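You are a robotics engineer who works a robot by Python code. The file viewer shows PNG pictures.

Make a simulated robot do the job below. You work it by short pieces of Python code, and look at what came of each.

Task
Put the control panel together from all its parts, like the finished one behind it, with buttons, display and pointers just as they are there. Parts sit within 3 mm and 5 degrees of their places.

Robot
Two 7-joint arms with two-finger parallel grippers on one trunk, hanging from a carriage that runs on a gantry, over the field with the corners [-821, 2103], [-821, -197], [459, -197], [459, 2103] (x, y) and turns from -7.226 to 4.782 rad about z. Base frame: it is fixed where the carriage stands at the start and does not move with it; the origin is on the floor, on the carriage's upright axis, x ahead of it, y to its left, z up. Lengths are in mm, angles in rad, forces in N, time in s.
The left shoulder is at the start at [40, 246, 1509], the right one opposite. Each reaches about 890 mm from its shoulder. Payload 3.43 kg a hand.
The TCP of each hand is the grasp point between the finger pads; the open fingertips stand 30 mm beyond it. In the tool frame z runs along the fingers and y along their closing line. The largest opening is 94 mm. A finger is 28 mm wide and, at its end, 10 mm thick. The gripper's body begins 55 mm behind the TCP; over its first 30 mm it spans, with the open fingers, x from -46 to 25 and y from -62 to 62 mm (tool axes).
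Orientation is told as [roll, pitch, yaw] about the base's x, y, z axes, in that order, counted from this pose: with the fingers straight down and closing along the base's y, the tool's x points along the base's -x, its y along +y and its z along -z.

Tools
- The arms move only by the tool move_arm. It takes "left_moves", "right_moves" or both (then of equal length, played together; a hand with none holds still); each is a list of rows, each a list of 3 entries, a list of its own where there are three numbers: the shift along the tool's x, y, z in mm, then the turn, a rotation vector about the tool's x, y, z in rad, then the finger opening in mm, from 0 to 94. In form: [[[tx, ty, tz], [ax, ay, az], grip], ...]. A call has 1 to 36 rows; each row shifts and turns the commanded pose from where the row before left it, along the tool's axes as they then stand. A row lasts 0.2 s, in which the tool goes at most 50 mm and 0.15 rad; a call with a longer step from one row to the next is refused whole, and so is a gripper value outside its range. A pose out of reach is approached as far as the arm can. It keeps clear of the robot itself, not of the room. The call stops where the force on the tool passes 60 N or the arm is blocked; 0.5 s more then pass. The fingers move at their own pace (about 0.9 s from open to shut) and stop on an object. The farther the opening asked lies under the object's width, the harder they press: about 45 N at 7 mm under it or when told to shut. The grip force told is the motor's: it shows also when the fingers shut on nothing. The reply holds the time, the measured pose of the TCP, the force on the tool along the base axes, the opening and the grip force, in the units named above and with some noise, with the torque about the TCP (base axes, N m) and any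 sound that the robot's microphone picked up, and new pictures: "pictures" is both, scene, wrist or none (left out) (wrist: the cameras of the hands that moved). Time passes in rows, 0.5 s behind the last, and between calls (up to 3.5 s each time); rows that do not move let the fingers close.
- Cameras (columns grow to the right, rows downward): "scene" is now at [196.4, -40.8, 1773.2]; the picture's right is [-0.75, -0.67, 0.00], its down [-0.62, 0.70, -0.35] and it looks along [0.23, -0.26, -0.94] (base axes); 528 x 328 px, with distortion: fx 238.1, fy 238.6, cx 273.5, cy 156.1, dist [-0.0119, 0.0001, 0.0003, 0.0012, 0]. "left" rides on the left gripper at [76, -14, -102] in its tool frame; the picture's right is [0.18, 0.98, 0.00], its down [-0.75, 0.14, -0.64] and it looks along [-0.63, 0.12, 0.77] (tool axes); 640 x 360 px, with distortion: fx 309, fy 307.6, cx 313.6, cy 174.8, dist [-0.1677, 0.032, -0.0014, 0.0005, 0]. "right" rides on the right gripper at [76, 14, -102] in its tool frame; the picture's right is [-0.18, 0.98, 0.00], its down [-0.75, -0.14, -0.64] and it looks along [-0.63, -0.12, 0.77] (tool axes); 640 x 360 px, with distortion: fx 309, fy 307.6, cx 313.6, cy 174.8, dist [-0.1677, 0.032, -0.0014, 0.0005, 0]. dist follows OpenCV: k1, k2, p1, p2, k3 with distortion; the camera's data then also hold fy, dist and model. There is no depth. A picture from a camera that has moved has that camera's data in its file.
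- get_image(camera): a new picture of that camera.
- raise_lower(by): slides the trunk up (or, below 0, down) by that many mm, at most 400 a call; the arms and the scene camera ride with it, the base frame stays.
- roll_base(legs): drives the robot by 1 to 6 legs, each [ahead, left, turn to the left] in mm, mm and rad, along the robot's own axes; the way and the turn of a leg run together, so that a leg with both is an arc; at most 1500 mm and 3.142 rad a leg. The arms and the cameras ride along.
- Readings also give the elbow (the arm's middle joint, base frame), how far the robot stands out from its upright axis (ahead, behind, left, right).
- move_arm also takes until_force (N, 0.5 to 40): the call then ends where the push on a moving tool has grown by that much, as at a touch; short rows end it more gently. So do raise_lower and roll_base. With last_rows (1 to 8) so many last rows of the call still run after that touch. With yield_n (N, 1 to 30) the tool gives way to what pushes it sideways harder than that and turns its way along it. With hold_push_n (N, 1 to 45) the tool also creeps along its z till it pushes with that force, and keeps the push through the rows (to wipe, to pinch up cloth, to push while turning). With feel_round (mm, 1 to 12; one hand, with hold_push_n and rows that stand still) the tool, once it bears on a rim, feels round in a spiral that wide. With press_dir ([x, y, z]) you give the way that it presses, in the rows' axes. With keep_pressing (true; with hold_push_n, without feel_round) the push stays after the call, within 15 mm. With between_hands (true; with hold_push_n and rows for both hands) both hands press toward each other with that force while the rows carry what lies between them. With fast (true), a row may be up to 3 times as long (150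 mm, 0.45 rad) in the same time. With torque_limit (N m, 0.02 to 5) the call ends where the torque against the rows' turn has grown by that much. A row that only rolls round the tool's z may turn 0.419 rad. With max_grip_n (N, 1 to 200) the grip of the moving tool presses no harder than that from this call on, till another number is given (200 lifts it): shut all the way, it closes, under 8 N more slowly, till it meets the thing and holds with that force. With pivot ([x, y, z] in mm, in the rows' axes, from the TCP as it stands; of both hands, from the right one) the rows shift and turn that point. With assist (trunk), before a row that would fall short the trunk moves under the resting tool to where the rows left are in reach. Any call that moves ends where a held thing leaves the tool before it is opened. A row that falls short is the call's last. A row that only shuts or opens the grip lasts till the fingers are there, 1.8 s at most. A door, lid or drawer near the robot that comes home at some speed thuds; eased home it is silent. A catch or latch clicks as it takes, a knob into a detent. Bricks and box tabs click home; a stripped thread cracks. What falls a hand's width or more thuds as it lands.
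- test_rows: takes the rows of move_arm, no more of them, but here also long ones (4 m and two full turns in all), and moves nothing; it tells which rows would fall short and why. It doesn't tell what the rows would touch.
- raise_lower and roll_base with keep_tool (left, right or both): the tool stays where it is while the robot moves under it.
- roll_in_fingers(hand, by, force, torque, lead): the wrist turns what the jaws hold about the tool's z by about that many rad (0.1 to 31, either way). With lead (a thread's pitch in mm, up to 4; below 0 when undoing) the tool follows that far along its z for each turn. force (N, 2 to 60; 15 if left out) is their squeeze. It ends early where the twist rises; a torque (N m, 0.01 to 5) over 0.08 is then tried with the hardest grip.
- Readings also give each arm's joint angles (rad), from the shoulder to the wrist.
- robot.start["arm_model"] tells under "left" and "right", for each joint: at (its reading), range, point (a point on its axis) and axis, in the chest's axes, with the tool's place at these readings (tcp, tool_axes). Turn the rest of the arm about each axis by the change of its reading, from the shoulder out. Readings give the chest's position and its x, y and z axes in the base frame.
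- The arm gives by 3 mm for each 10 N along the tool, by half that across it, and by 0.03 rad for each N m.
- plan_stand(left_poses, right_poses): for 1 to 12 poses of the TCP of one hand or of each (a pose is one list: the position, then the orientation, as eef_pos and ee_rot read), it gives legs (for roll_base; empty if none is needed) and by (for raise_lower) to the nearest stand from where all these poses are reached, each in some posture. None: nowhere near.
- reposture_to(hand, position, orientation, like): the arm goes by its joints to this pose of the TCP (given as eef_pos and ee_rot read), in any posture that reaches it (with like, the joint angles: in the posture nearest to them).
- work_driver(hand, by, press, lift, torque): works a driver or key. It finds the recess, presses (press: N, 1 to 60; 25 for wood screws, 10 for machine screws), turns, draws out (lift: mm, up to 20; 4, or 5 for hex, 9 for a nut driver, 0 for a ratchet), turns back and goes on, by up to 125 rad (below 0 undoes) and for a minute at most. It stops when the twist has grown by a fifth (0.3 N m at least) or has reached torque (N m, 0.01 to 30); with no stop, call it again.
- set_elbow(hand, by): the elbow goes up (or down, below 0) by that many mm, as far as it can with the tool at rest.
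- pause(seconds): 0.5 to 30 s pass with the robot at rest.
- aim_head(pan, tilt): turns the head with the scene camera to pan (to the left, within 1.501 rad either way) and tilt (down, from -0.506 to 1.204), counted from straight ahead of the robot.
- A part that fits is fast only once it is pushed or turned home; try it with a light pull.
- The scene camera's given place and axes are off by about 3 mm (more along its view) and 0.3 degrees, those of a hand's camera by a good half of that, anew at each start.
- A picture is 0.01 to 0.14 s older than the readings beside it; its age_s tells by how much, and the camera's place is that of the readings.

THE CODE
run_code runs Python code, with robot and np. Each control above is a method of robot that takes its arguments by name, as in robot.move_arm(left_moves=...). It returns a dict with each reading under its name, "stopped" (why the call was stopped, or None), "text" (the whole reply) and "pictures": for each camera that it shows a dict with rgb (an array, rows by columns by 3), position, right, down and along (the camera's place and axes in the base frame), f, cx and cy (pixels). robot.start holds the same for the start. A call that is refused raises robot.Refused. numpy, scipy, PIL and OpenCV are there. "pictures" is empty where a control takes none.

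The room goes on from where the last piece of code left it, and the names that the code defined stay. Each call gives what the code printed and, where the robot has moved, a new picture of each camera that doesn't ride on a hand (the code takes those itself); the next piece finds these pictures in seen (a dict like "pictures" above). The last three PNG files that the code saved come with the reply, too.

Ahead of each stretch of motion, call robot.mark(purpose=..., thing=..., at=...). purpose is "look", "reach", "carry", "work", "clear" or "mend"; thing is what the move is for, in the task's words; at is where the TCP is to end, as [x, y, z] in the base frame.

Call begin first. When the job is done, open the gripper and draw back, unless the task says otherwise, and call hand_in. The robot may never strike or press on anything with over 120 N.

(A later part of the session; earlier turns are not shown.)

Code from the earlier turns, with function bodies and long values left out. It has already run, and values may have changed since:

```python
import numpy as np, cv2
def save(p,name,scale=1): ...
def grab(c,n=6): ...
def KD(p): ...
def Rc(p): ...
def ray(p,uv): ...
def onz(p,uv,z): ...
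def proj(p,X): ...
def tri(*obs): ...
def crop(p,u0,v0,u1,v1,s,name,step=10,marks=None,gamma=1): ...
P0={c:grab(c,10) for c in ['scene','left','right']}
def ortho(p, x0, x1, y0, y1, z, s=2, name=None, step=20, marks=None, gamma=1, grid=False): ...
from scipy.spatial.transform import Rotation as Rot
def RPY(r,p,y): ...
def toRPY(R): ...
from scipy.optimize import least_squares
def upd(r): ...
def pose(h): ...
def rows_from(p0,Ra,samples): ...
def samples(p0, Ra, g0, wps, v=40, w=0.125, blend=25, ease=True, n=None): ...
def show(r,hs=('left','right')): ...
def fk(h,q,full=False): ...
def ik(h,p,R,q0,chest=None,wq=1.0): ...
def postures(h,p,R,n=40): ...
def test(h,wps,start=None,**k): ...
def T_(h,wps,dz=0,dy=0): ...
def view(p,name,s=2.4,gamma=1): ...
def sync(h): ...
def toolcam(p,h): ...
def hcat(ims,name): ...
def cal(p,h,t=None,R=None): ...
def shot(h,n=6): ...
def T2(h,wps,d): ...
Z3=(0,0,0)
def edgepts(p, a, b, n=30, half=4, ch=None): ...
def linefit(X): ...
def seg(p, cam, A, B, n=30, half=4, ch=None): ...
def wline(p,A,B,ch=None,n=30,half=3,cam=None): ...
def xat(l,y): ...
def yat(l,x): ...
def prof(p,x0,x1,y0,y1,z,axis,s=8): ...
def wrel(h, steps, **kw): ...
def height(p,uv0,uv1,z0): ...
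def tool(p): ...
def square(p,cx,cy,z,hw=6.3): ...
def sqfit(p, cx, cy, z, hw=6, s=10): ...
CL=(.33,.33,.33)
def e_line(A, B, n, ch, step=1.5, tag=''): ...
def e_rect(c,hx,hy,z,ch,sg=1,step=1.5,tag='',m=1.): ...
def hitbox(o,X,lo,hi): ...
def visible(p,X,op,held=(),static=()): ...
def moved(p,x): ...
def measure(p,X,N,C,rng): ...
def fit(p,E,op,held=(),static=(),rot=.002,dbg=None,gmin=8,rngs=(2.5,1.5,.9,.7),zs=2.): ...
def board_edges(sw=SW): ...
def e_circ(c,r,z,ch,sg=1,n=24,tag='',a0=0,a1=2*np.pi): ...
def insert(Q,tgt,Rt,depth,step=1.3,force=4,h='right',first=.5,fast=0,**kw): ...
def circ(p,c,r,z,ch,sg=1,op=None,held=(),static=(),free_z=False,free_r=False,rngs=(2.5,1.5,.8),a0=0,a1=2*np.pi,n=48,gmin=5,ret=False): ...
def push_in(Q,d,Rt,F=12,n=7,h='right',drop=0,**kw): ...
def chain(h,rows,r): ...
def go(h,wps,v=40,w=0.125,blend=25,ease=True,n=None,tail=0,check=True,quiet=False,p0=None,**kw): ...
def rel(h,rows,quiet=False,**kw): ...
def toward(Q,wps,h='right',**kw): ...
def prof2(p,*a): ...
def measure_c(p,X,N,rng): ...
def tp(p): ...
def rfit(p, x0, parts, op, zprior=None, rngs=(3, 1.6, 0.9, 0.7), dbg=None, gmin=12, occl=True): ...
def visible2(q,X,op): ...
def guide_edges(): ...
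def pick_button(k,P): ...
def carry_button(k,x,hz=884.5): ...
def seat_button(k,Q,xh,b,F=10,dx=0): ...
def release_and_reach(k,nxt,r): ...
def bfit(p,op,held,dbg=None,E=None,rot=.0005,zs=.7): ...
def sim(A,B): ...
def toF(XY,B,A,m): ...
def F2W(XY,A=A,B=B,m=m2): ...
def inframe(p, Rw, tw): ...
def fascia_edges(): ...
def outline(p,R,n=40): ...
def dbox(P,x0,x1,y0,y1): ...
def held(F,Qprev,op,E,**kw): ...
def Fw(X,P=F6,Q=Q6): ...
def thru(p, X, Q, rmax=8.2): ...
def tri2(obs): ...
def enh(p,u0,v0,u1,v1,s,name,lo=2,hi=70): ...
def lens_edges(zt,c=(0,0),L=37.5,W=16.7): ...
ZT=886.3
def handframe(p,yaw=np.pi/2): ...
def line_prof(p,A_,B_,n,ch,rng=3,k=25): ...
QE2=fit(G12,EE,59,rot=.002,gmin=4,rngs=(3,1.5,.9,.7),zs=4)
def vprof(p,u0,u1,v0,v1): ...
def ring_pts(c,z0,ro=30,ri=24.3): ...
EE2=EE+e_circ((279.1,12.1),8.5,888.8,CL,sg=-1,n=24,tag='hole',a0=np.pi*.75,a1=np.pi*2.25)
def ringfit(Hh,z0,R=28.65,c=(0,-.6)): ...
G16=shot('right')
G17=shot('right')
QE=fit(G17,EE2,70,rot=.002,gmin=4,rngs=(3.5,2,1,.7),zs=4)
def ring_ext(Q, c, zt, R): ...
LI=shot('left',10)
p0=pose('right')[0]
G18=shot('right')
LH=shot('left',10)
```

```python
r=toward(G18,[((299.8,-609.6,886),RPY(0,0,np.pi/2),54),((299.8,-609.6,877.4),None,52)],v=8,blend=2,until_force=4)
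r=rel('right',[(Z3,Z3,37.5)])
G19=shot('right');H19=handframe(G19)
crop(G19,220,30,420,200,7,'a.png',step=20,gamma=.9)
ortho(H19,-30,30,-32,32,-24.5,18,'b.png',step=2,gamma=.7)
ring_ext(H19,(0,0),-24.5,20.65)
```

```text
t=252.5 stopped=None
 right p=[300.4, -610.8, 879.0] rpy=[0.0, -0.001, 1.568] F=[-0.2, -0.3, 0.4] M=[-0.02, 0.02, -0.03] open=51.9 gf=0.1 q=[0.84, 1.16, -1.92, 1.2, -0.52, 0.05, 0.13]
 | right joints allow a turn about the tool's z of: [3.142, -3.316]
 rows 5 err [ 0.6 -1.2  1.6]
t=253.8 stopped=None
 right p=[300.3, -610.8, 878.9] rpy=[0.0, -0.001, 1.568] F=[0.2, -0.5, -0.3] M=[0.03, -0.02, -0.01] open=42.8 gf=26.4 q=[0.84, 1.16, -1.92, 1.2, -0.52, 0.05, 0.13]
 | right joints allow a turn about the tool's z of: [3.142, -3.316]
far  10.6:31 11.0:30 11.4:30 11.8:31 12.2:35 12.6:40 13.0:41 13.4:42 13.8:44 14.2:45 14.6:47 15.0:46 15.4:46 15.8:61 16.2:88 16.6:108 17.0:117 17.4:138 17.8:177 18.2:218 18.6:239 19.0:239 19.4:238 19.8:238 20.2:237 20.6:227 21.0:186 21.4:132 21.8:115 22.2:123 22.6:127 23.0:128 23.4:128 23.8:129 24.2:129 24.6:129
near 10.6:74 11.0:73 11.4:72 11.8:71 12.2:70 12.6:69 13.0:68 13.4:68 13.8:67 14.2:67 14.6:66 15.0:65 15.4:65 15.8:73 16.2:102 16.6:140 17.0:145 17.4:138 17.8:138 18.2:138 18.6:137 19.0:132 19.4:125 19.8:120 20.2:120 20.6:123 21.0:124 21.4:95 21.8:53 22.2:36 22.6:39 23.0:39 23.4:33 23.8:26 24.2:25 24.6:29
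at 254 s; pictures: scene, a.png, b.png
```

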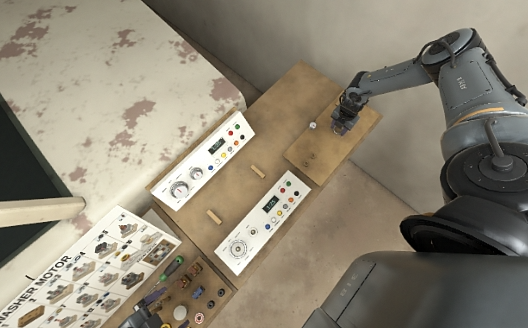

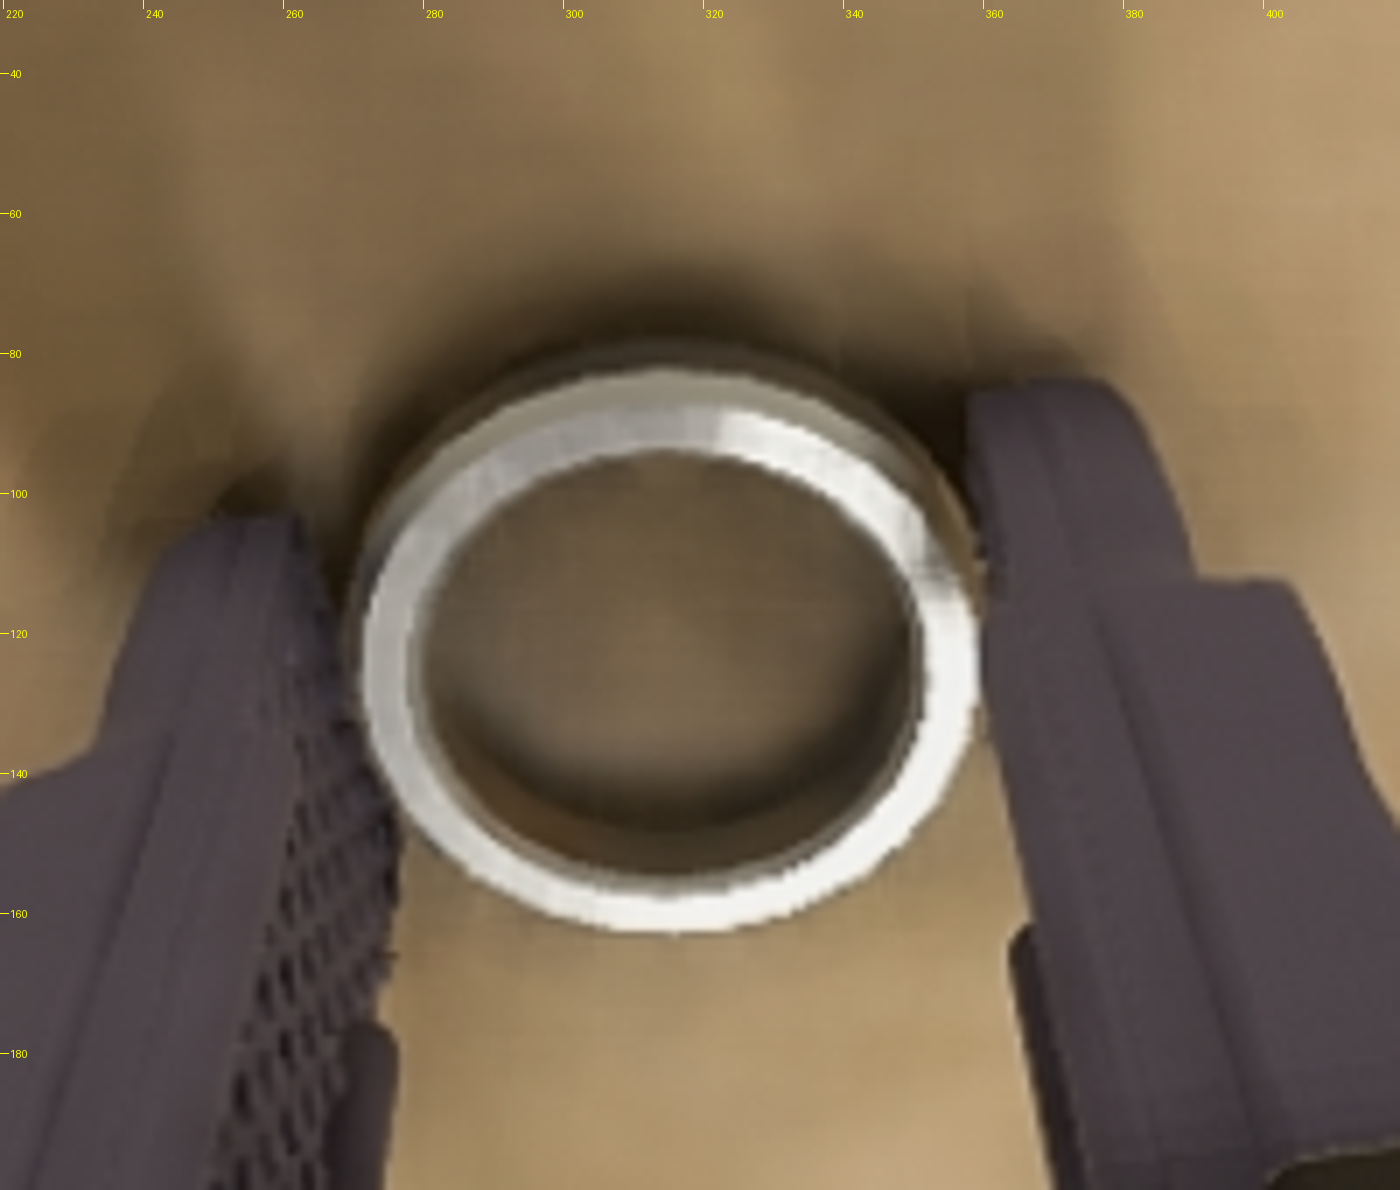

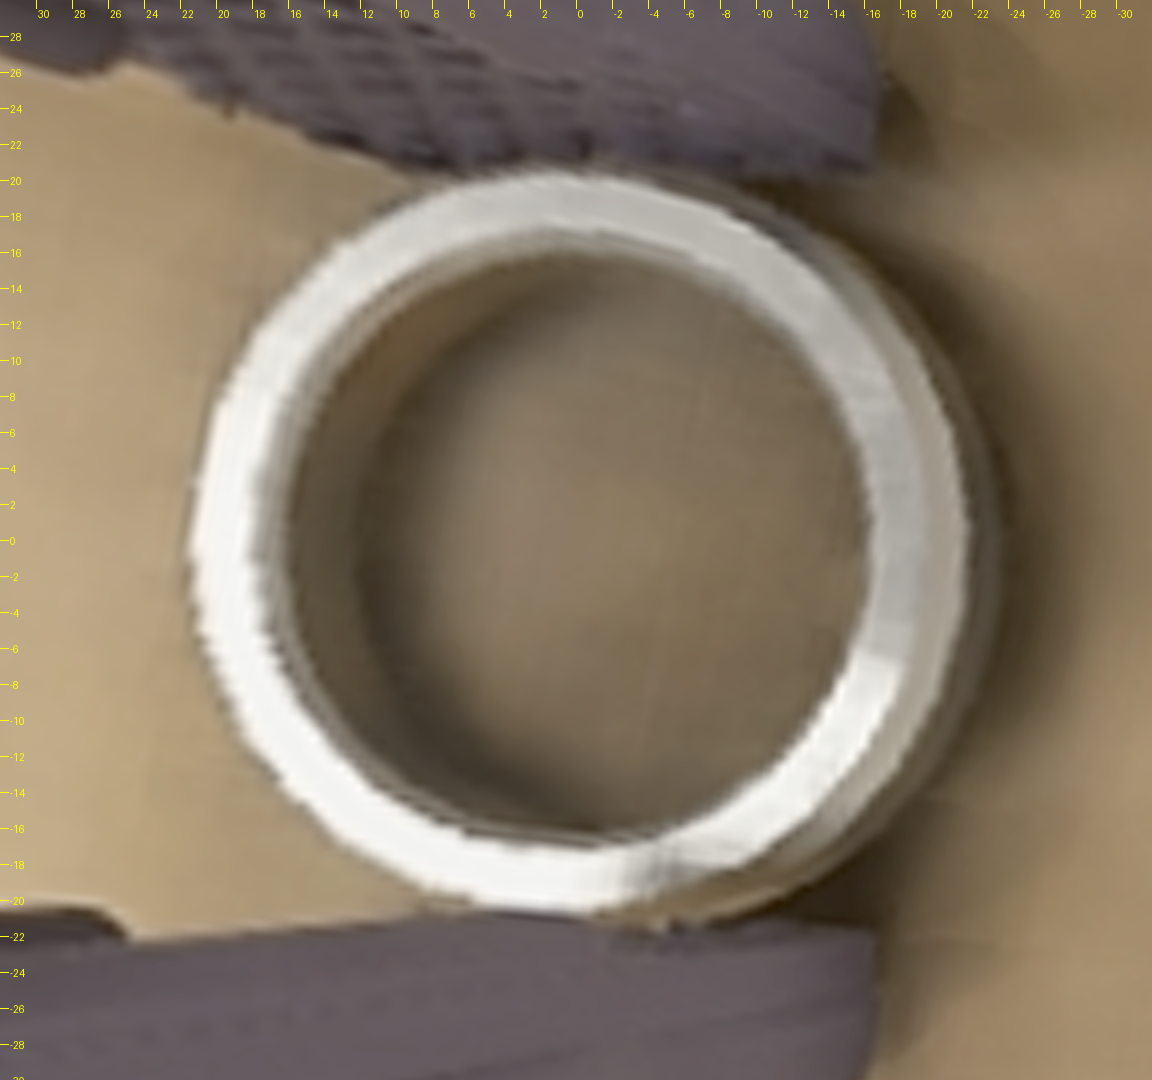

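```python
robot.mark(purpose='carry',thing='small ring',at=[279.1,-64,919])
p0=pose('right')[0]
r=go('right',[((p0[0],p0[1],900),None,None),((298,-540,950),None,None),((280,-90,958),RPY(0,0,np.pi/2),None),((278.8,-63.6,945),None,None),((278.8,-63.6,926),None,None)],v=36,blend=12,tail=1)
G20=shot('right')
crop(G20,140,0,460,215,5,'a.png',step=20,gamma=.9)
```

```text
t=258.0 stopped=None
 right p=[275.6, -64.2, 929.6] rpy=[-0.001, -0.002, 1.568] F=[-0.6, -0.1, 0.3] M=[0.0, -0.03, 0.01] open=42.8 gf=26.4 q=[0.87, 0.26, -1.79, 1.6, -1.16, -0.68, 1.27]
 | right joints allow a turn about the tool's z of: [5.236, -4.712]
 rows 20 err [-3.2 -0.6  3.6]
at 258 s; pictures: scene, a.png
```

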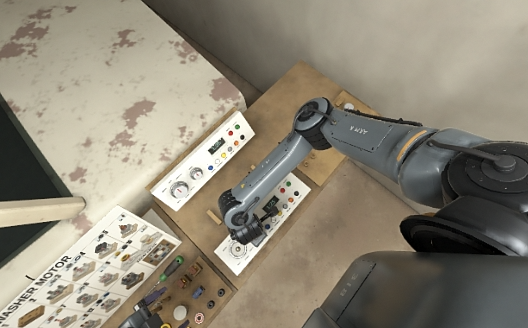

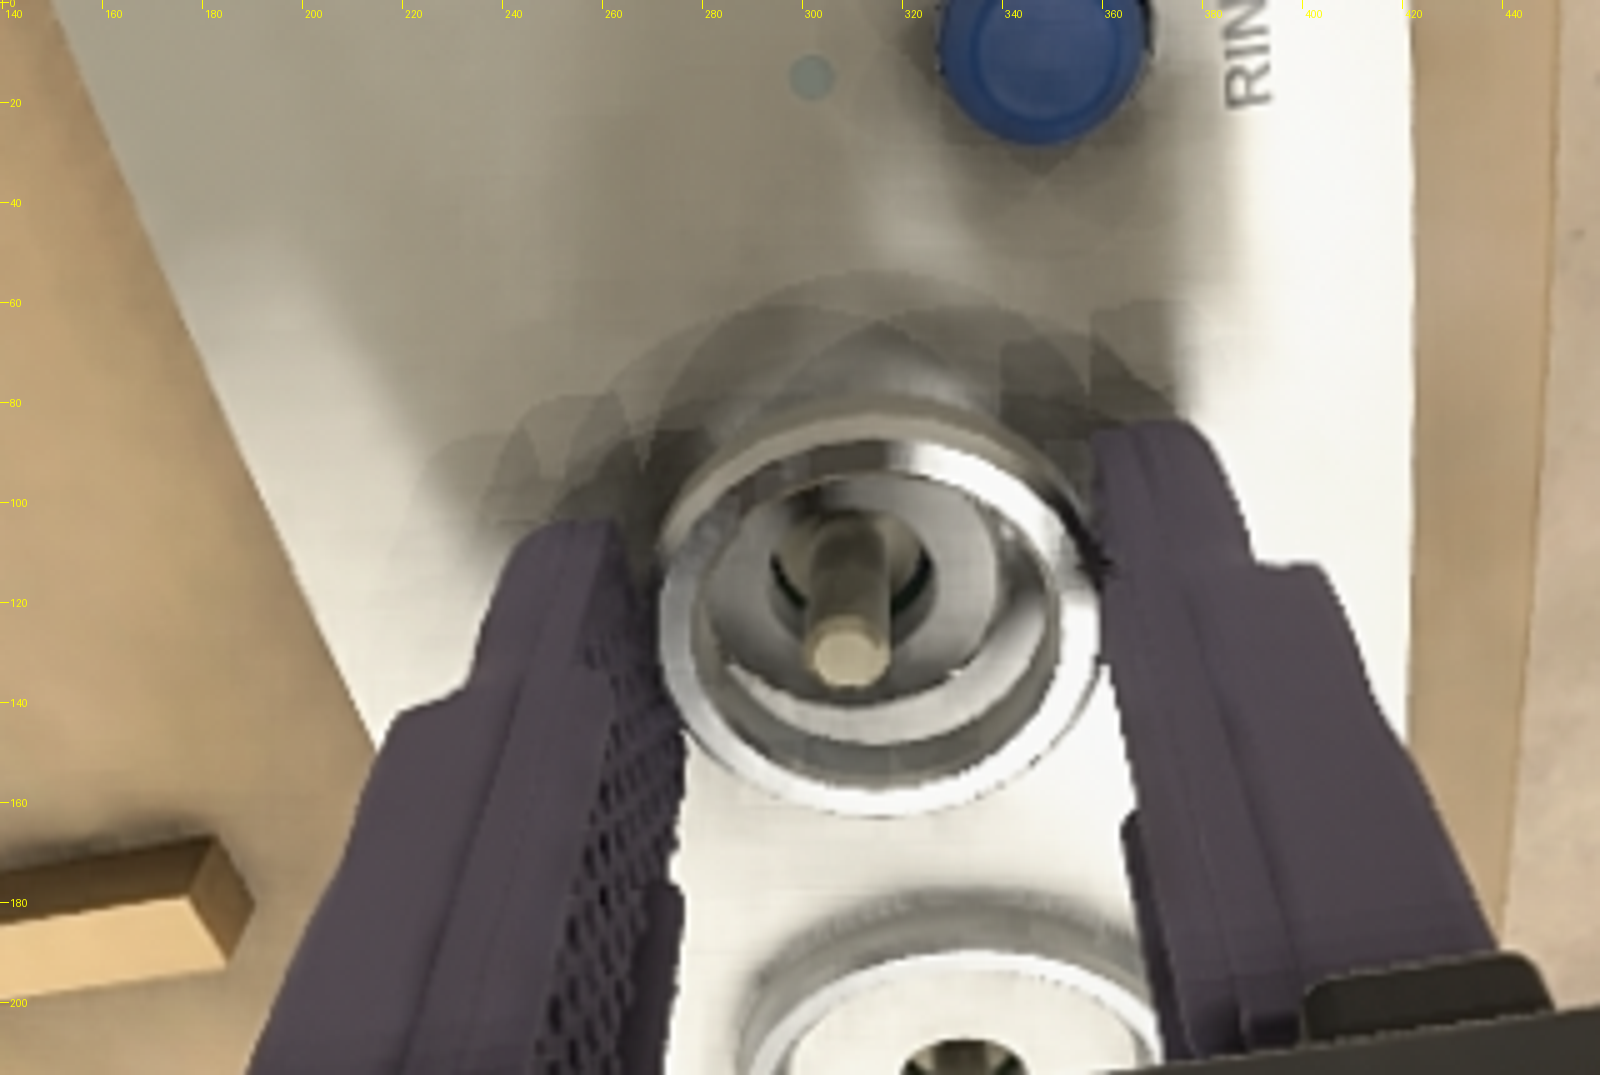

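```python
ES=e_line((222,-112,ZT),(222,-30,ZT),(1,0,0),(0,0,1),tag='front')+e_line((336,-115,ZT),(336,-40,ZT),(-1,0,0),(0,0,1),tag='back')+e_circ((273,-110.6),2,ZT,(2,0,-1),sg=-1,n=20,tag='dot')
QS=fit(G20,ES,43,rot=.002,gmin=4,rngs=(4,2,1,.7),zs=4,dbg='a.png')
xh=circ(QS,onz(QS,np.array([310,115.]),888.8),8.5,888.8,CL,sg=-1,free_r=True,a0=np.pi*.75,a1=np.pi*2.25)
circ(QS,xh[:2],14.6,888.8,CL,sg=-1,free_r=True,a0=.5,a1=2.8)
circ(QS,onz(QS,np.array([309,131.]),902.5),3.3,902.5,CL,sg=1,free_r=True,a0=-.3,a1=3.4)
ring_ext(handframe(G20),(0,0),-24.5,20.65)
ortho(QS,249,309,-95,-31,888.8,18,'b.png',step=2,gamma=.9)
```

```text
fit dt [ 0.64 -0.41 -2.05] dr [-0.0003 -0.0002  0.0002] n 97 med 0.14 TCP [276.24 -64.61 927.55]
    {'back': (0.0, 37), 'dot': (0.0, 20), 'front': (0.01, 40)}
circ [279.07 -62.52 888.8    8.61] n 43 med 0.1
circ [278.63 -64.15 888.8   16.63] n 48 med 0.14
circ [278.94 -62.58 902.5    3.6 ] n 48 med 0.06
far  10.6:182 11.0:184 11.4:186 11.8:175 12.2:126 12.6:79 13.0:73 13.4:81 13.8:85 14.2:86 14.6:87 15.0:86 15.4:86 15.8:94 16.2:107 16.6:116 17.0:123 17.4:145 17.8:187 18.2:228 18.6:248 19.0:247 19.4:246 19.8:245 20.2:246 20.6:239 21.0:216 21.4:204 21.8:213 22.2:219 22.6:220 23.0:220 23.4:220 23.8:221 24.2:220 24.6:219
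near 10.6:61 11.0:64 11.4:62 11.8:55 12.2:49 12.6:49 13.0:57 13.4:65 13.8:69 14.2:68 14.6:66 15.0:65 15.4:65 15.8:72 16.2:76 16.6:61 17.0:55 17.4:56 17.8:57 18.2:58 18.6:55 19.0:59 19.4:97 19.8:123 20.2:127 20.6:127 21.0:127 21.4:113 21.8:96 22.2:90 22.6:92 23.0:91 23.4:87 23.8:84 24.2:84 24.6:87
at 258 s; pictures: a.png, b.png
```

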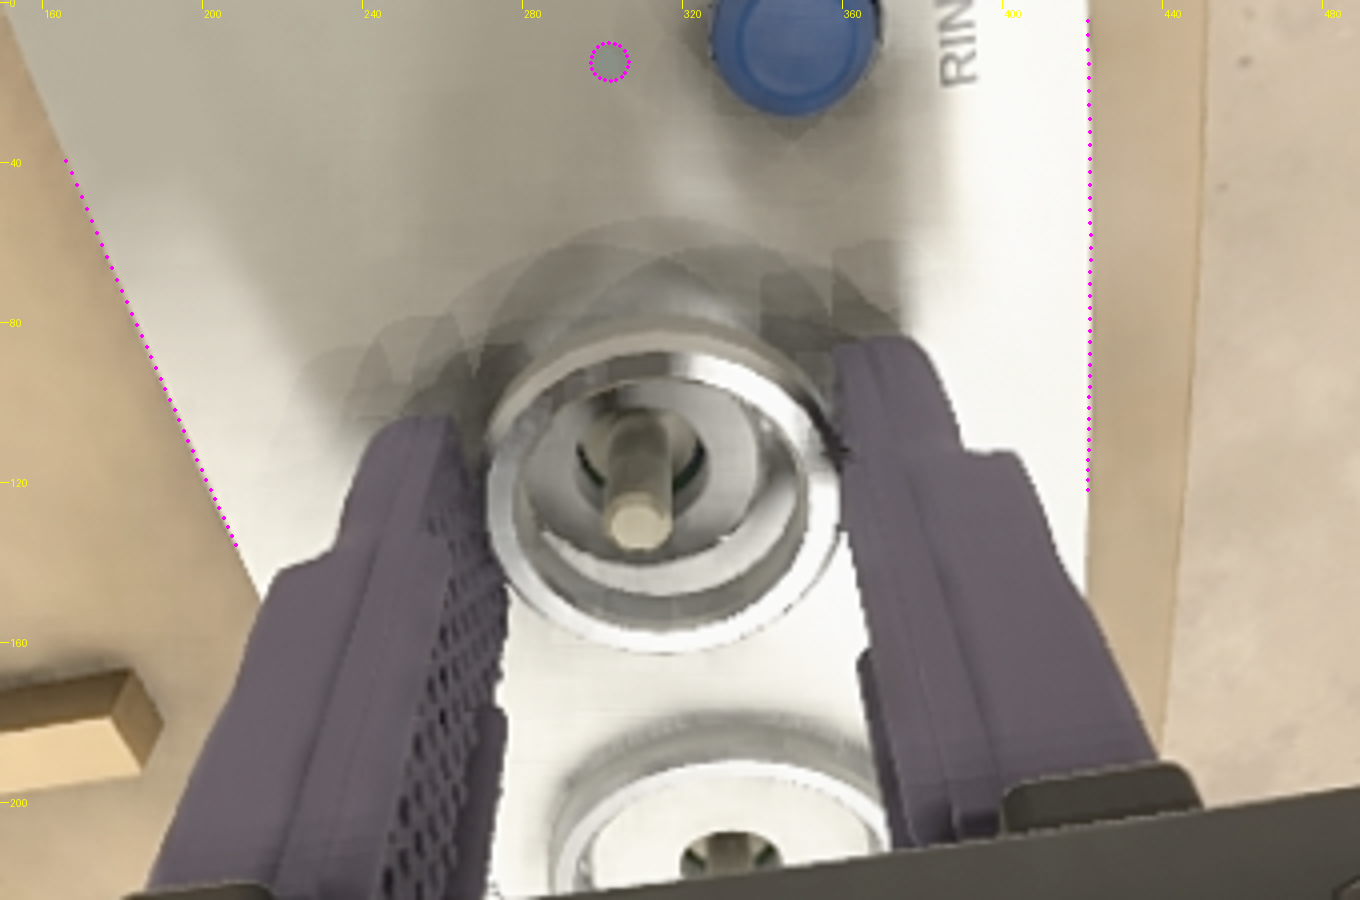

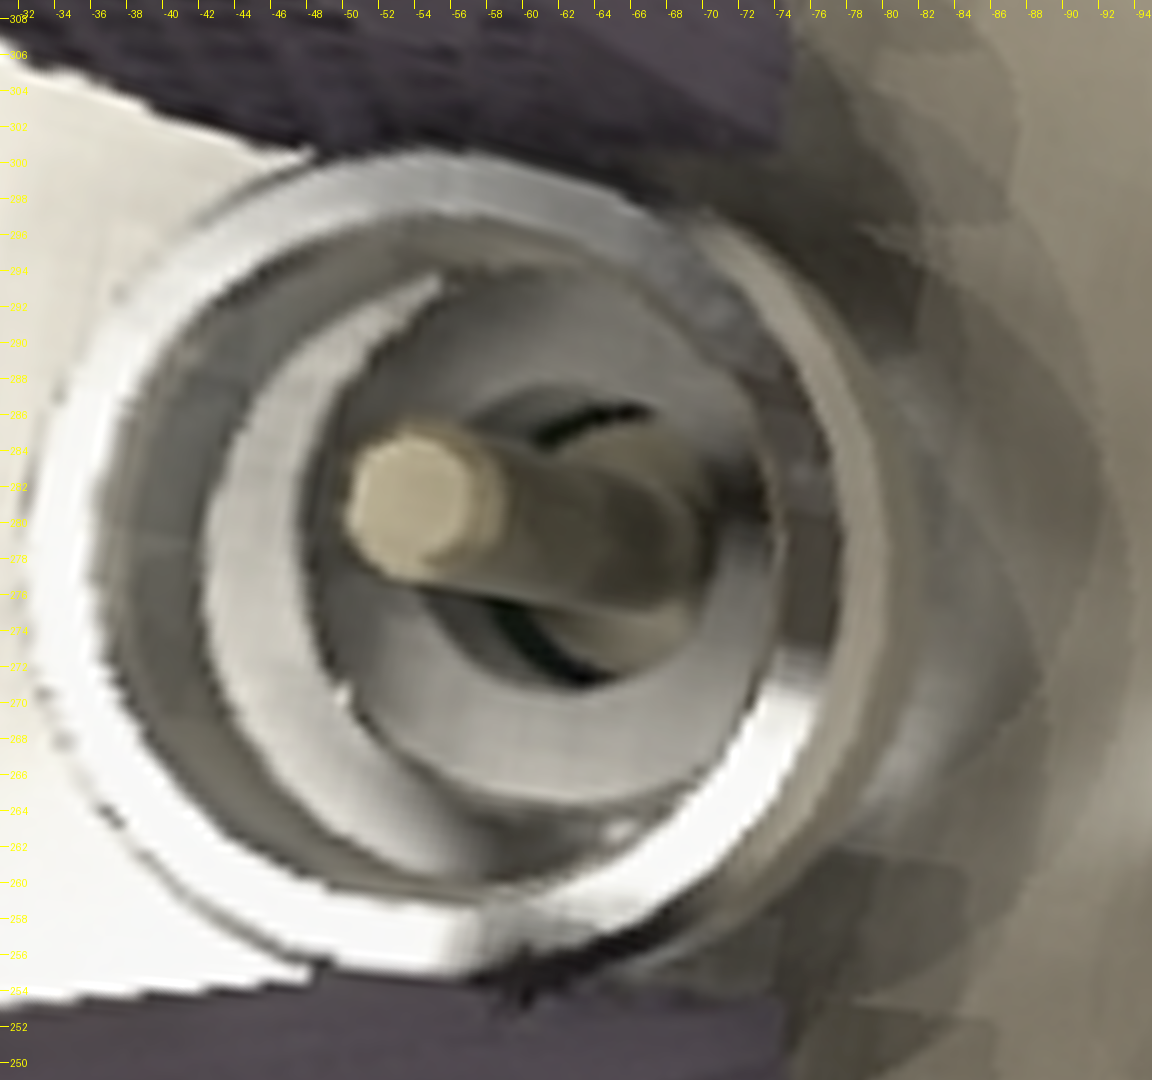

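```python
r=wrel('right',[((2.75,.7,-1.5),Z3,37.5),((0,0,-2),Z3,37.5)]+[((0,0,-1.3),Z3,37.5)]*7,until_force=8)
G21=shot('right');QS=fit(G21,ES,43,rot=.002,gmin=4,rngs=(4,2,1,.7),zs=4)
xh=circ(QS,(279.05,-62.55),8.5,888.8,CL,sg=-1,free_r=True,a0=np.pi*.75,a1=np.pi*2.25)
crop(G21,220,30,420,200,7,'a.png',step=20,gamma=.9)
ring_ext(QS,(279.05,-62.55),893.3,20.65)
```

```text
t=260.1 stopped=stopped in row 8 (right hand): the force on the tool changed by as much as was asked; the commanded pose now lies on the row's line, as far along as the tool got
 right p=[279.0, -63.2, 920.1] rpy=[0.001, -0.002, 1.569] F=[-0.4, 0.8, -0.1] M=[0.01, -0.02, -0.01] open=42.8 gf=26.5 q=[0.86, 0.26, -1.79, 1.57, -1.13, -0.68, 1.24]
 | right joints allow a turn about the tool's z of: [5.061, -4.712]
 | stopped in row 8 (right hand): the force on the tool changed by as much as was asked; the commanded pose now lies on the row's line, as far along as the tool got
fit dt [ 0.52 -0.9  -0.81] dr [-0.0003 -0.0008 -0.0006] n 96 med 0.09 TCP [279.52 -64.1  919.29]
circ [279.03 -62.41 888.8    8.52] n 48 med 0.05
far  10.6:130 11.0:132 11.4:120 11.8:82 12.2:58 12.6:62 13.0:67 13.4:70 13.8:72 14.2:74 14.6:75 15.0:76 15.4:82 15.8:93 16.2:99 16.6:104 17.0:127 17.4:171 17.8:220 18.2:247 18.6:249 19.0:247 19.4:247 19.8:246 20.2:241 20.6:220 21.0:201 21.4:202 21.8:209 22.2:210 22.6:210 23.0:211 23.4:211 23.8:211 24.2:211 24.6:211
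near 10.6:61 11.0:70 11.4:70 11.8:70 12.2:71 12.6:73 13.0:75 13.4:76 13.8:77 14.2:78 14.6:78 15.0:79 15.4:79 15.8:78 16.2:71 16.6:79 17.0:84 17.4:69 17.8:63 18.2:63 18.6:64 19.0:64 19.4:63 19.8:64 20.2:94 20.6:121 21.0:126 21.4:126 21.8:130 22.2:115 22.6:83 23.0:66 23.4:66 23.8:66 24.2:60 24.6:50
at 260 s; pictures: scene, a.png
```

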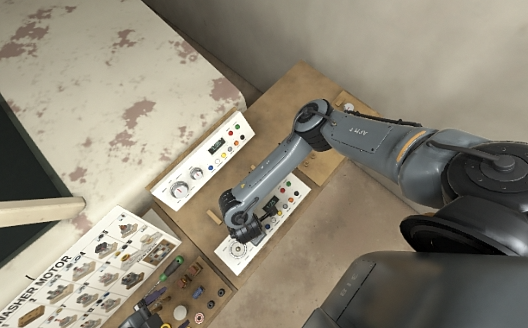

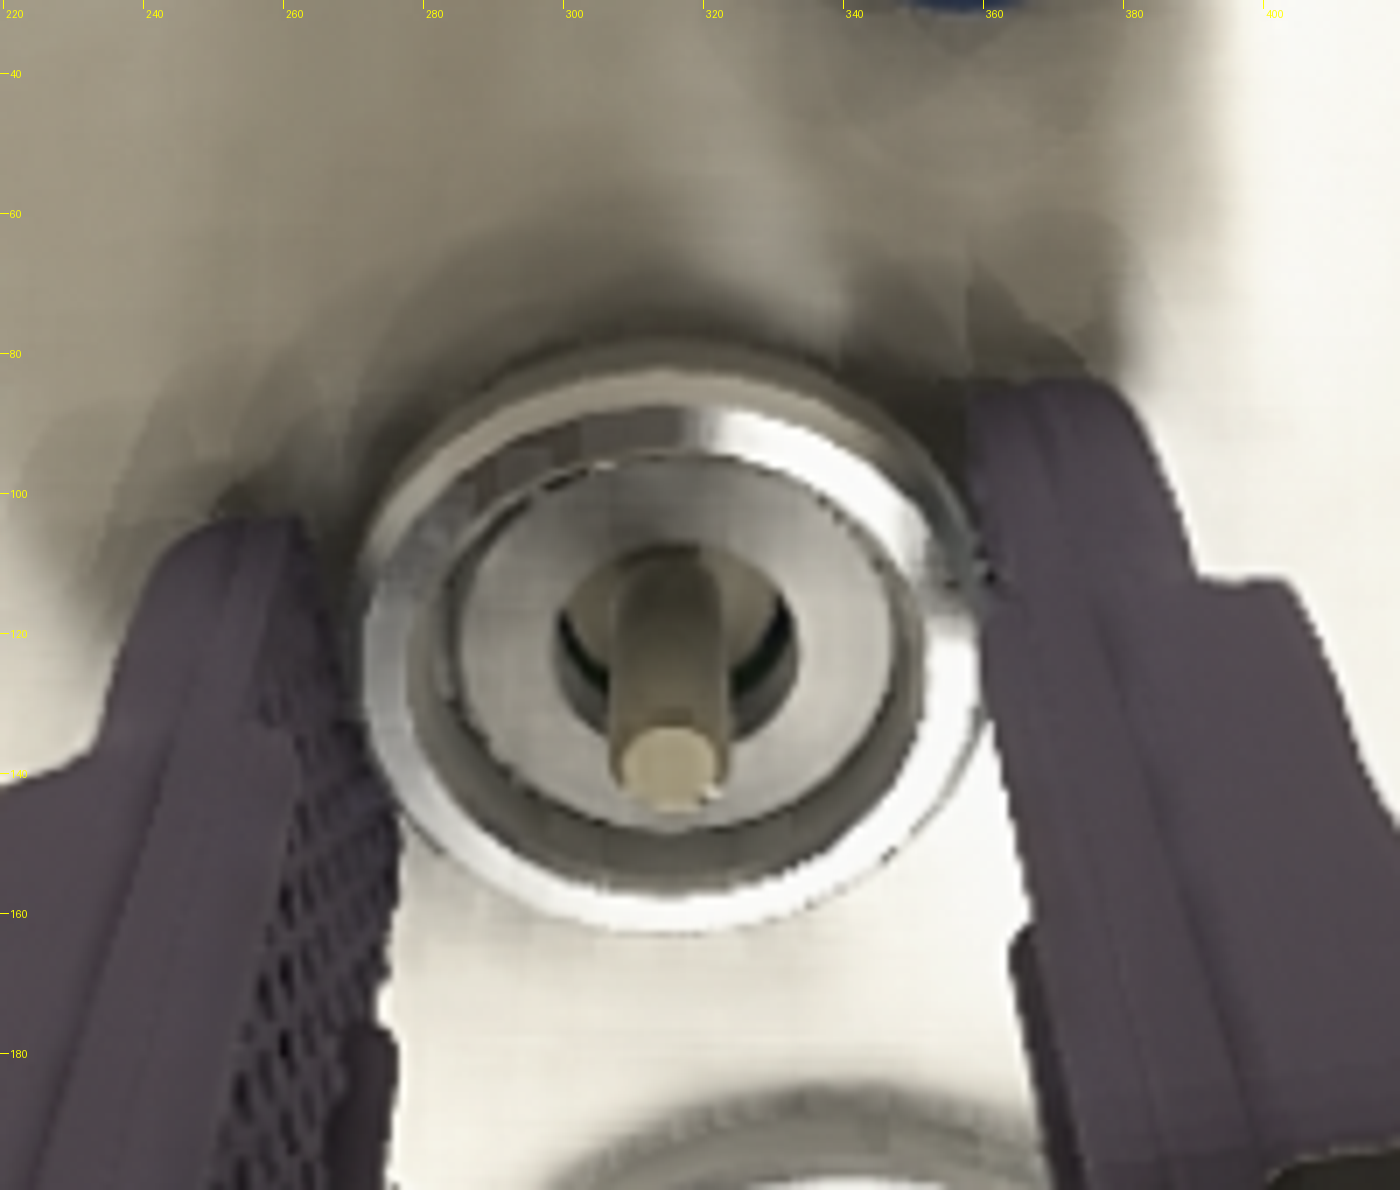

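```python
Pl=P0['left'];print({k:Pl[k] for k in Pl if k!='rgb'})
crop(Pl,200,40,400,170,8,'a.png',step=10)
crop(Pl,0,5,220,125,7,'b.png',step=10)
```

```text
{'position': array([ 422.9,  -28.8, 1260.4]), 'right': array([-1.856e-01,  9.827e-01,  9.000e-04]), 'down': array([0.7539, 0.1418, 0.6415]), 'along': array([ 0.6301,  0.1196, -0.7672]), 'f': 309.0, 'cx': 313.6, 'cy': 174.8, 'fy': 307.6, 'dist': array([-0.1677,  0.032 , -0.0014,  0.0005,  0.    ]), 'model': 'radial', 'age_s': 0.077}
at 260 s; pictures: a.png, b.png
```

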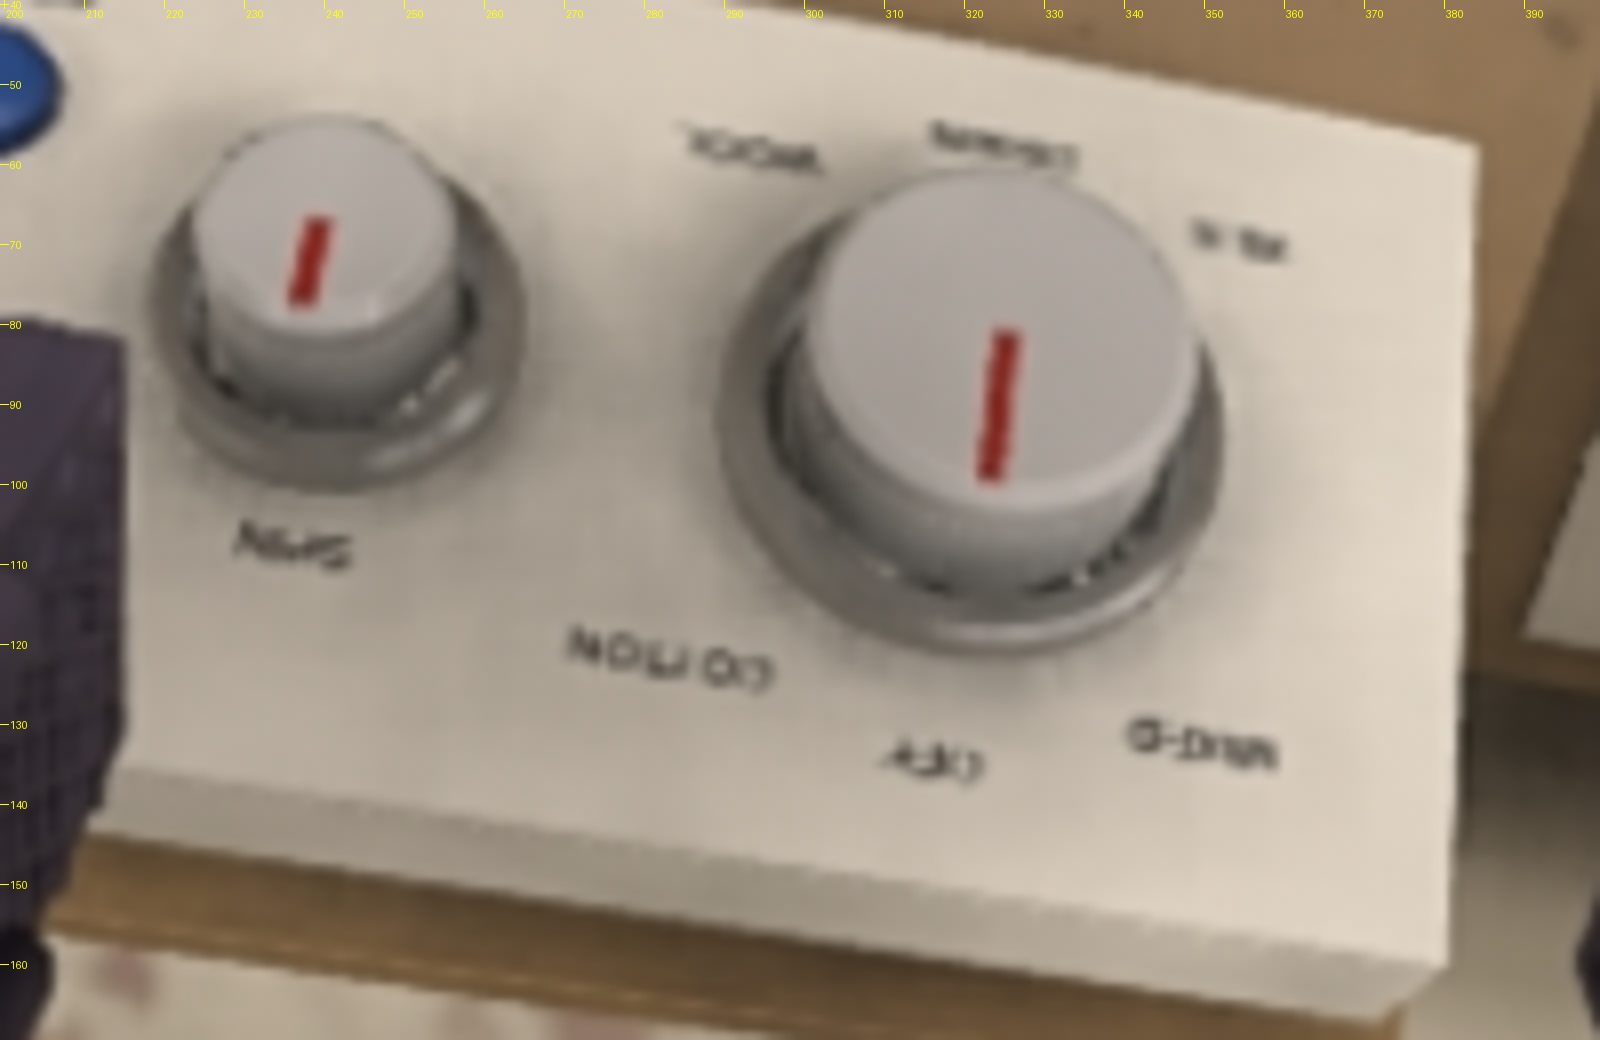

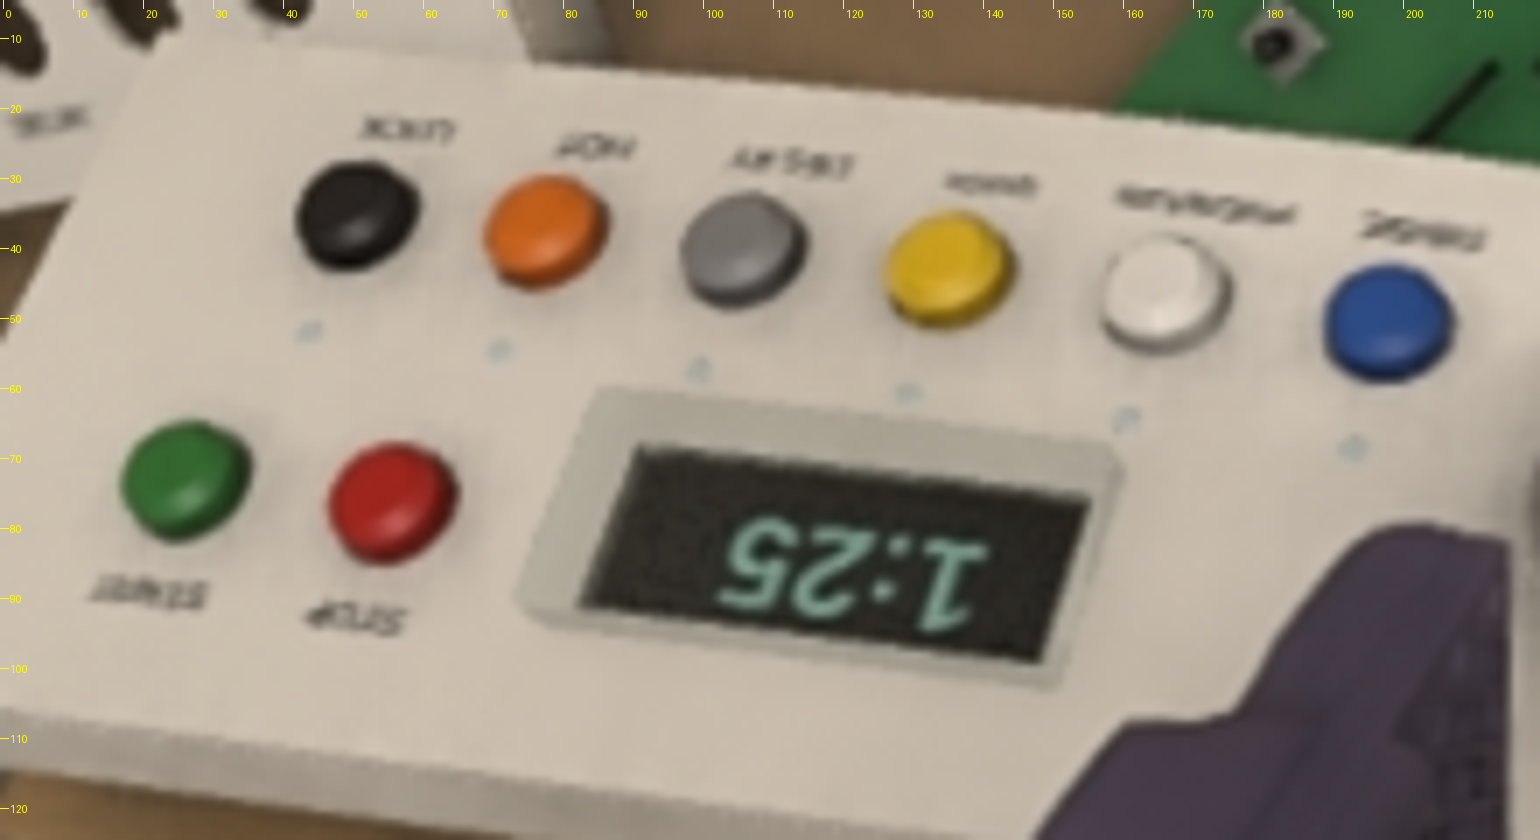

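```python
obj=np.array([(222,73.8,ZT),(336,73.8,ZT),(273,-110.6,ZT),(273,-142.6,ZT),(273,-174.6,ZT),(273,-206.6,ZT),(273,-238.6,ZT),(273,-270.6,ZT),(285,-211.7,ZT),(285,-143.8,ZT),(311,-143.8,ZT),(311,-211.7,ZT)],float)
img=np.array([(384.5,57.6),(380.5,160),(193,68.5),(160.5,64.3),(129.3,60.5),(99.5,57.3),(71,54.5),(43.8,51.8),(90.7,67.8),(155.5,75.5),(148.5,99.5),(82,91.2)])
K=np.array([[309,0,313.6],[0,307.6,174.8],[0,0,1]]);dist=np.array(Pl['dist'],float)
ok,rv,tv=cv2.solvePnP(obj,img,K,dist,flags=cv2.SOLVEPNP_IPPE);rv,tv=cv2.solvePnPRefineLM(obj,img,K,dist,rv,tv)
Rm=cv2.Rodrigues(rv)[0];PM=dict(Pl);PM['position']=(-Rm.T@tv).ravel();PM['right'],PM['down'],PM['along']=Rm
print('res',(proj(PM,obj)-img).round(1).tolist(),PM['position'])
def pointer(p,c,zt,R):
    o=ortho(p,c[0]-R,c[0]+R,c[1]-R,c[1]+R,zt,8).astype(float)
    red=np.clip((o[...,0]-(o[...,1]+o[...,2])/2)/(o[...,0]+10)-.25,0,None)
    n=o.shape[0];X,Y=np.meshgrid(c[0]+R-(np.arange(n)+.5)/8,c[1]+R-(np.arange(o.shape[1])+.5)/8,indexing='ij')
    w=red/red.sum();m_=np.array([(w*X).sum(),(w*Y).sum()]);D=np.stack([X-m_[0],Y-m_[1]],-1).reshape(-1,2)
    ev,V=np.linalg.eigh((D*w.reshape(-1,1)).T@D);u=V[:,1]*np.sign(V[:,1]@(m_-c[:2]))
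    print('pointer mid',(m_-c[:2]).round(2),'axis deg',np.degrees(np.arctan2(u[1],u[0])).round(1),'from centre deg',np.degrees(np.arctan2(*(m_-c[:2])[::-1])).round(1),'len,wid',np.sqrt(12*ev[::-1]).round(1))
    return m_,np.arctan2(u[1],u[0])
for zt in(908,910,912,914):
    print(zt);pointer(PM,np.array([279.1,12.1]),zt,26);pointer(PM,np.array([279.05,-62.5]),zt,20)
ortho(PM,230,330,-100,60,912,9,'a.png',step=5,marks=[(279.1,12.1),(279.05,-62.5)],grid=True)
```

```text
res [[-10384.5, -10057.6], [-10380.5, -10160.0], [-10193.0, -10068.5], [-10160.5, -10064.3], [-10129.3, -10060.5], [-10099.5, -10057.3], [-10071.0, -10054.5], [-10043.8, -10051.8], [-10090.7, -10067.8], [-10155.5, -10075.5], [-10148.5, -10099.5], [-10082.0, -10091.2]] [422.65268721 -17.23702076 625.24275269]
908
code142:11: RuntimeWarning: invalid value encountered in divide
  w=red/red.sum();m_=np.array([(w*X).sum(),(w*Y).sum()]);D=np.stack([X-m_[0],Y-m_[1]],-1).reshape(-1,2)
pointer mid [nan nan] axis deg nan from centre deg nan len,wid [nan nan]
pointer mid [nan nan] axis deg nan from centre deg nan len,wid [nan nan]
910
pointer mid [nan nan] axis deg nan from centre deg nan len,wid [nan nan]
pointer mid [nan nan] axis deg nan from centre deg nan len,wid [nan nan]
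912
pointer mid [nan nan] axis deg nan from centre deg nan len,wid [nan nan]
pointer mid [nan nan] axis deg nan from centre deg nan len,wid [nan nan]
914
pointer mid [nan nan] axis deg nan from centre deg nan len,wid [nan nan]
pointer mid [nan nan] axis deg nan from centre deg nan len,wid [nan nan]
at 260 s; pictures: a.png
```

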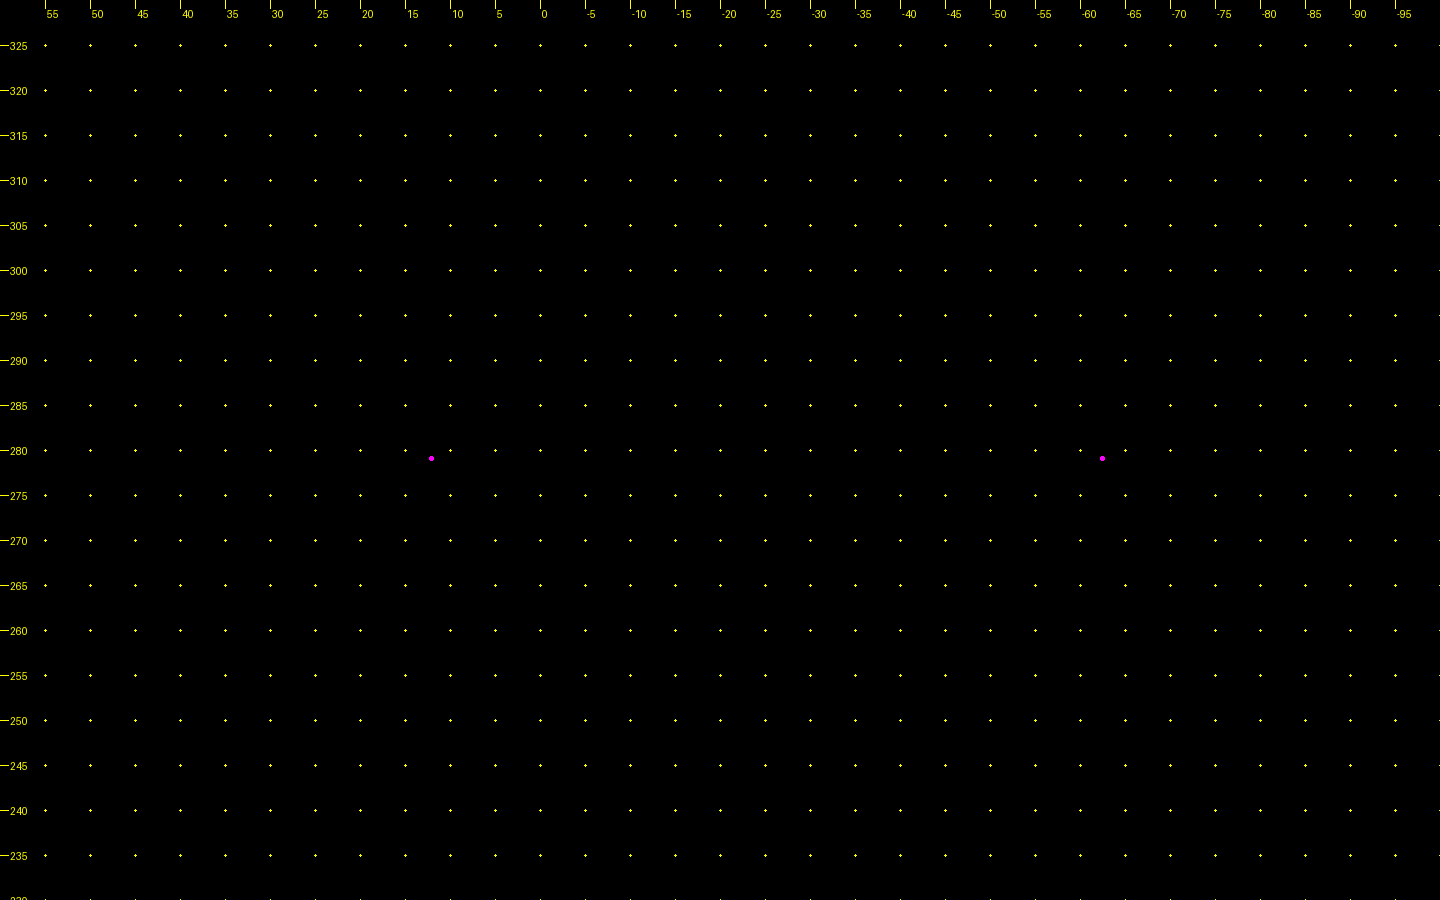

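```python
def mk(x):
    q=dict(Pl);q['position']=x[:3];q['right'],q['down'],q['along']=Rc(Pl)@Rot.from_rotvec(x[3:]).as_matrix().T;return q
s=least_squares(lambda x:(proj(mk(x),obj)-img).ravel(),np.array([422,-17,1147,0,.9,0.]),x_scale=[1,1,1,.005,.005,.005]);PM=mk(s.x)
print('res',(proj(PM,obj)-img).round(1).tolist(),s.x.round(2))
for zt in(908,910,912,914):
    print(zt);pointer(PM,np.array([279.1,12.1]),zt,26);pointer(PM,np.array([279.05,-62.5]),zt,20)
ortho(PM,230,330,-100,60,912,9,'a.png',step=5,marks=[(279.1,12.1),(279.05,-62.5)],grid=True)
ortho(PM,210,350,-330,85,ZT,3.6,'b.png',step=20)
```

```text
res [[-0.1, -0.3], [-0.2, 0.3], [0.2, 0.0], [0.2, 0.1], [0.1, 0.2], [-0.0, 0.2], [0.0, 0.2], [-0.0, 0.2], [-0.0, -0.3], [0.5, -0.5], [-0.3, 0.0], [-0.4, -0.0]] [ 4.28520e+02 -1.70900e+01  1.14404e+03 -0.00000e+00  9.50000e-01
 -0.00000e+00]
908
pointer mid [8.2  0.22] axis deg -0.2 from centre deg 1.6 len,wid [17.6  2.6]
pointer mid [ 4.4  -1.13] axis deg 0.3 from centre deg -14.5 len,wid [9.8 2.5]
910
pointer mid [ 9.4  -0.03] axis deg -0.2 from centre deg -0.2 len,wid [17.4  2.6]
pointer mid [ 5.63 -0.74] axis deg 0.3 from centre deg -7.5 len,wid [9.8 2.5]
912
pointer mid [10.6  -0.28] axis deg -0.2 from centre deg -1.5 len,wid [17.3  2.5]
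pointer mid [ 6.86 -0.35] axis deg 0.3 from centre deg -2.9 len,wid [9.7 2.5]
914
pointer mid [11.79 -0.52] axis deg -0.2 from centre deg -2.5 len,wid [17.1  2.5]
pointer mid [8.09 0.05] axis deg 0.3 from centre deg 0.3 len,wid [9.6 2.5]
at 260 s; pictures: a.png, b.png
```

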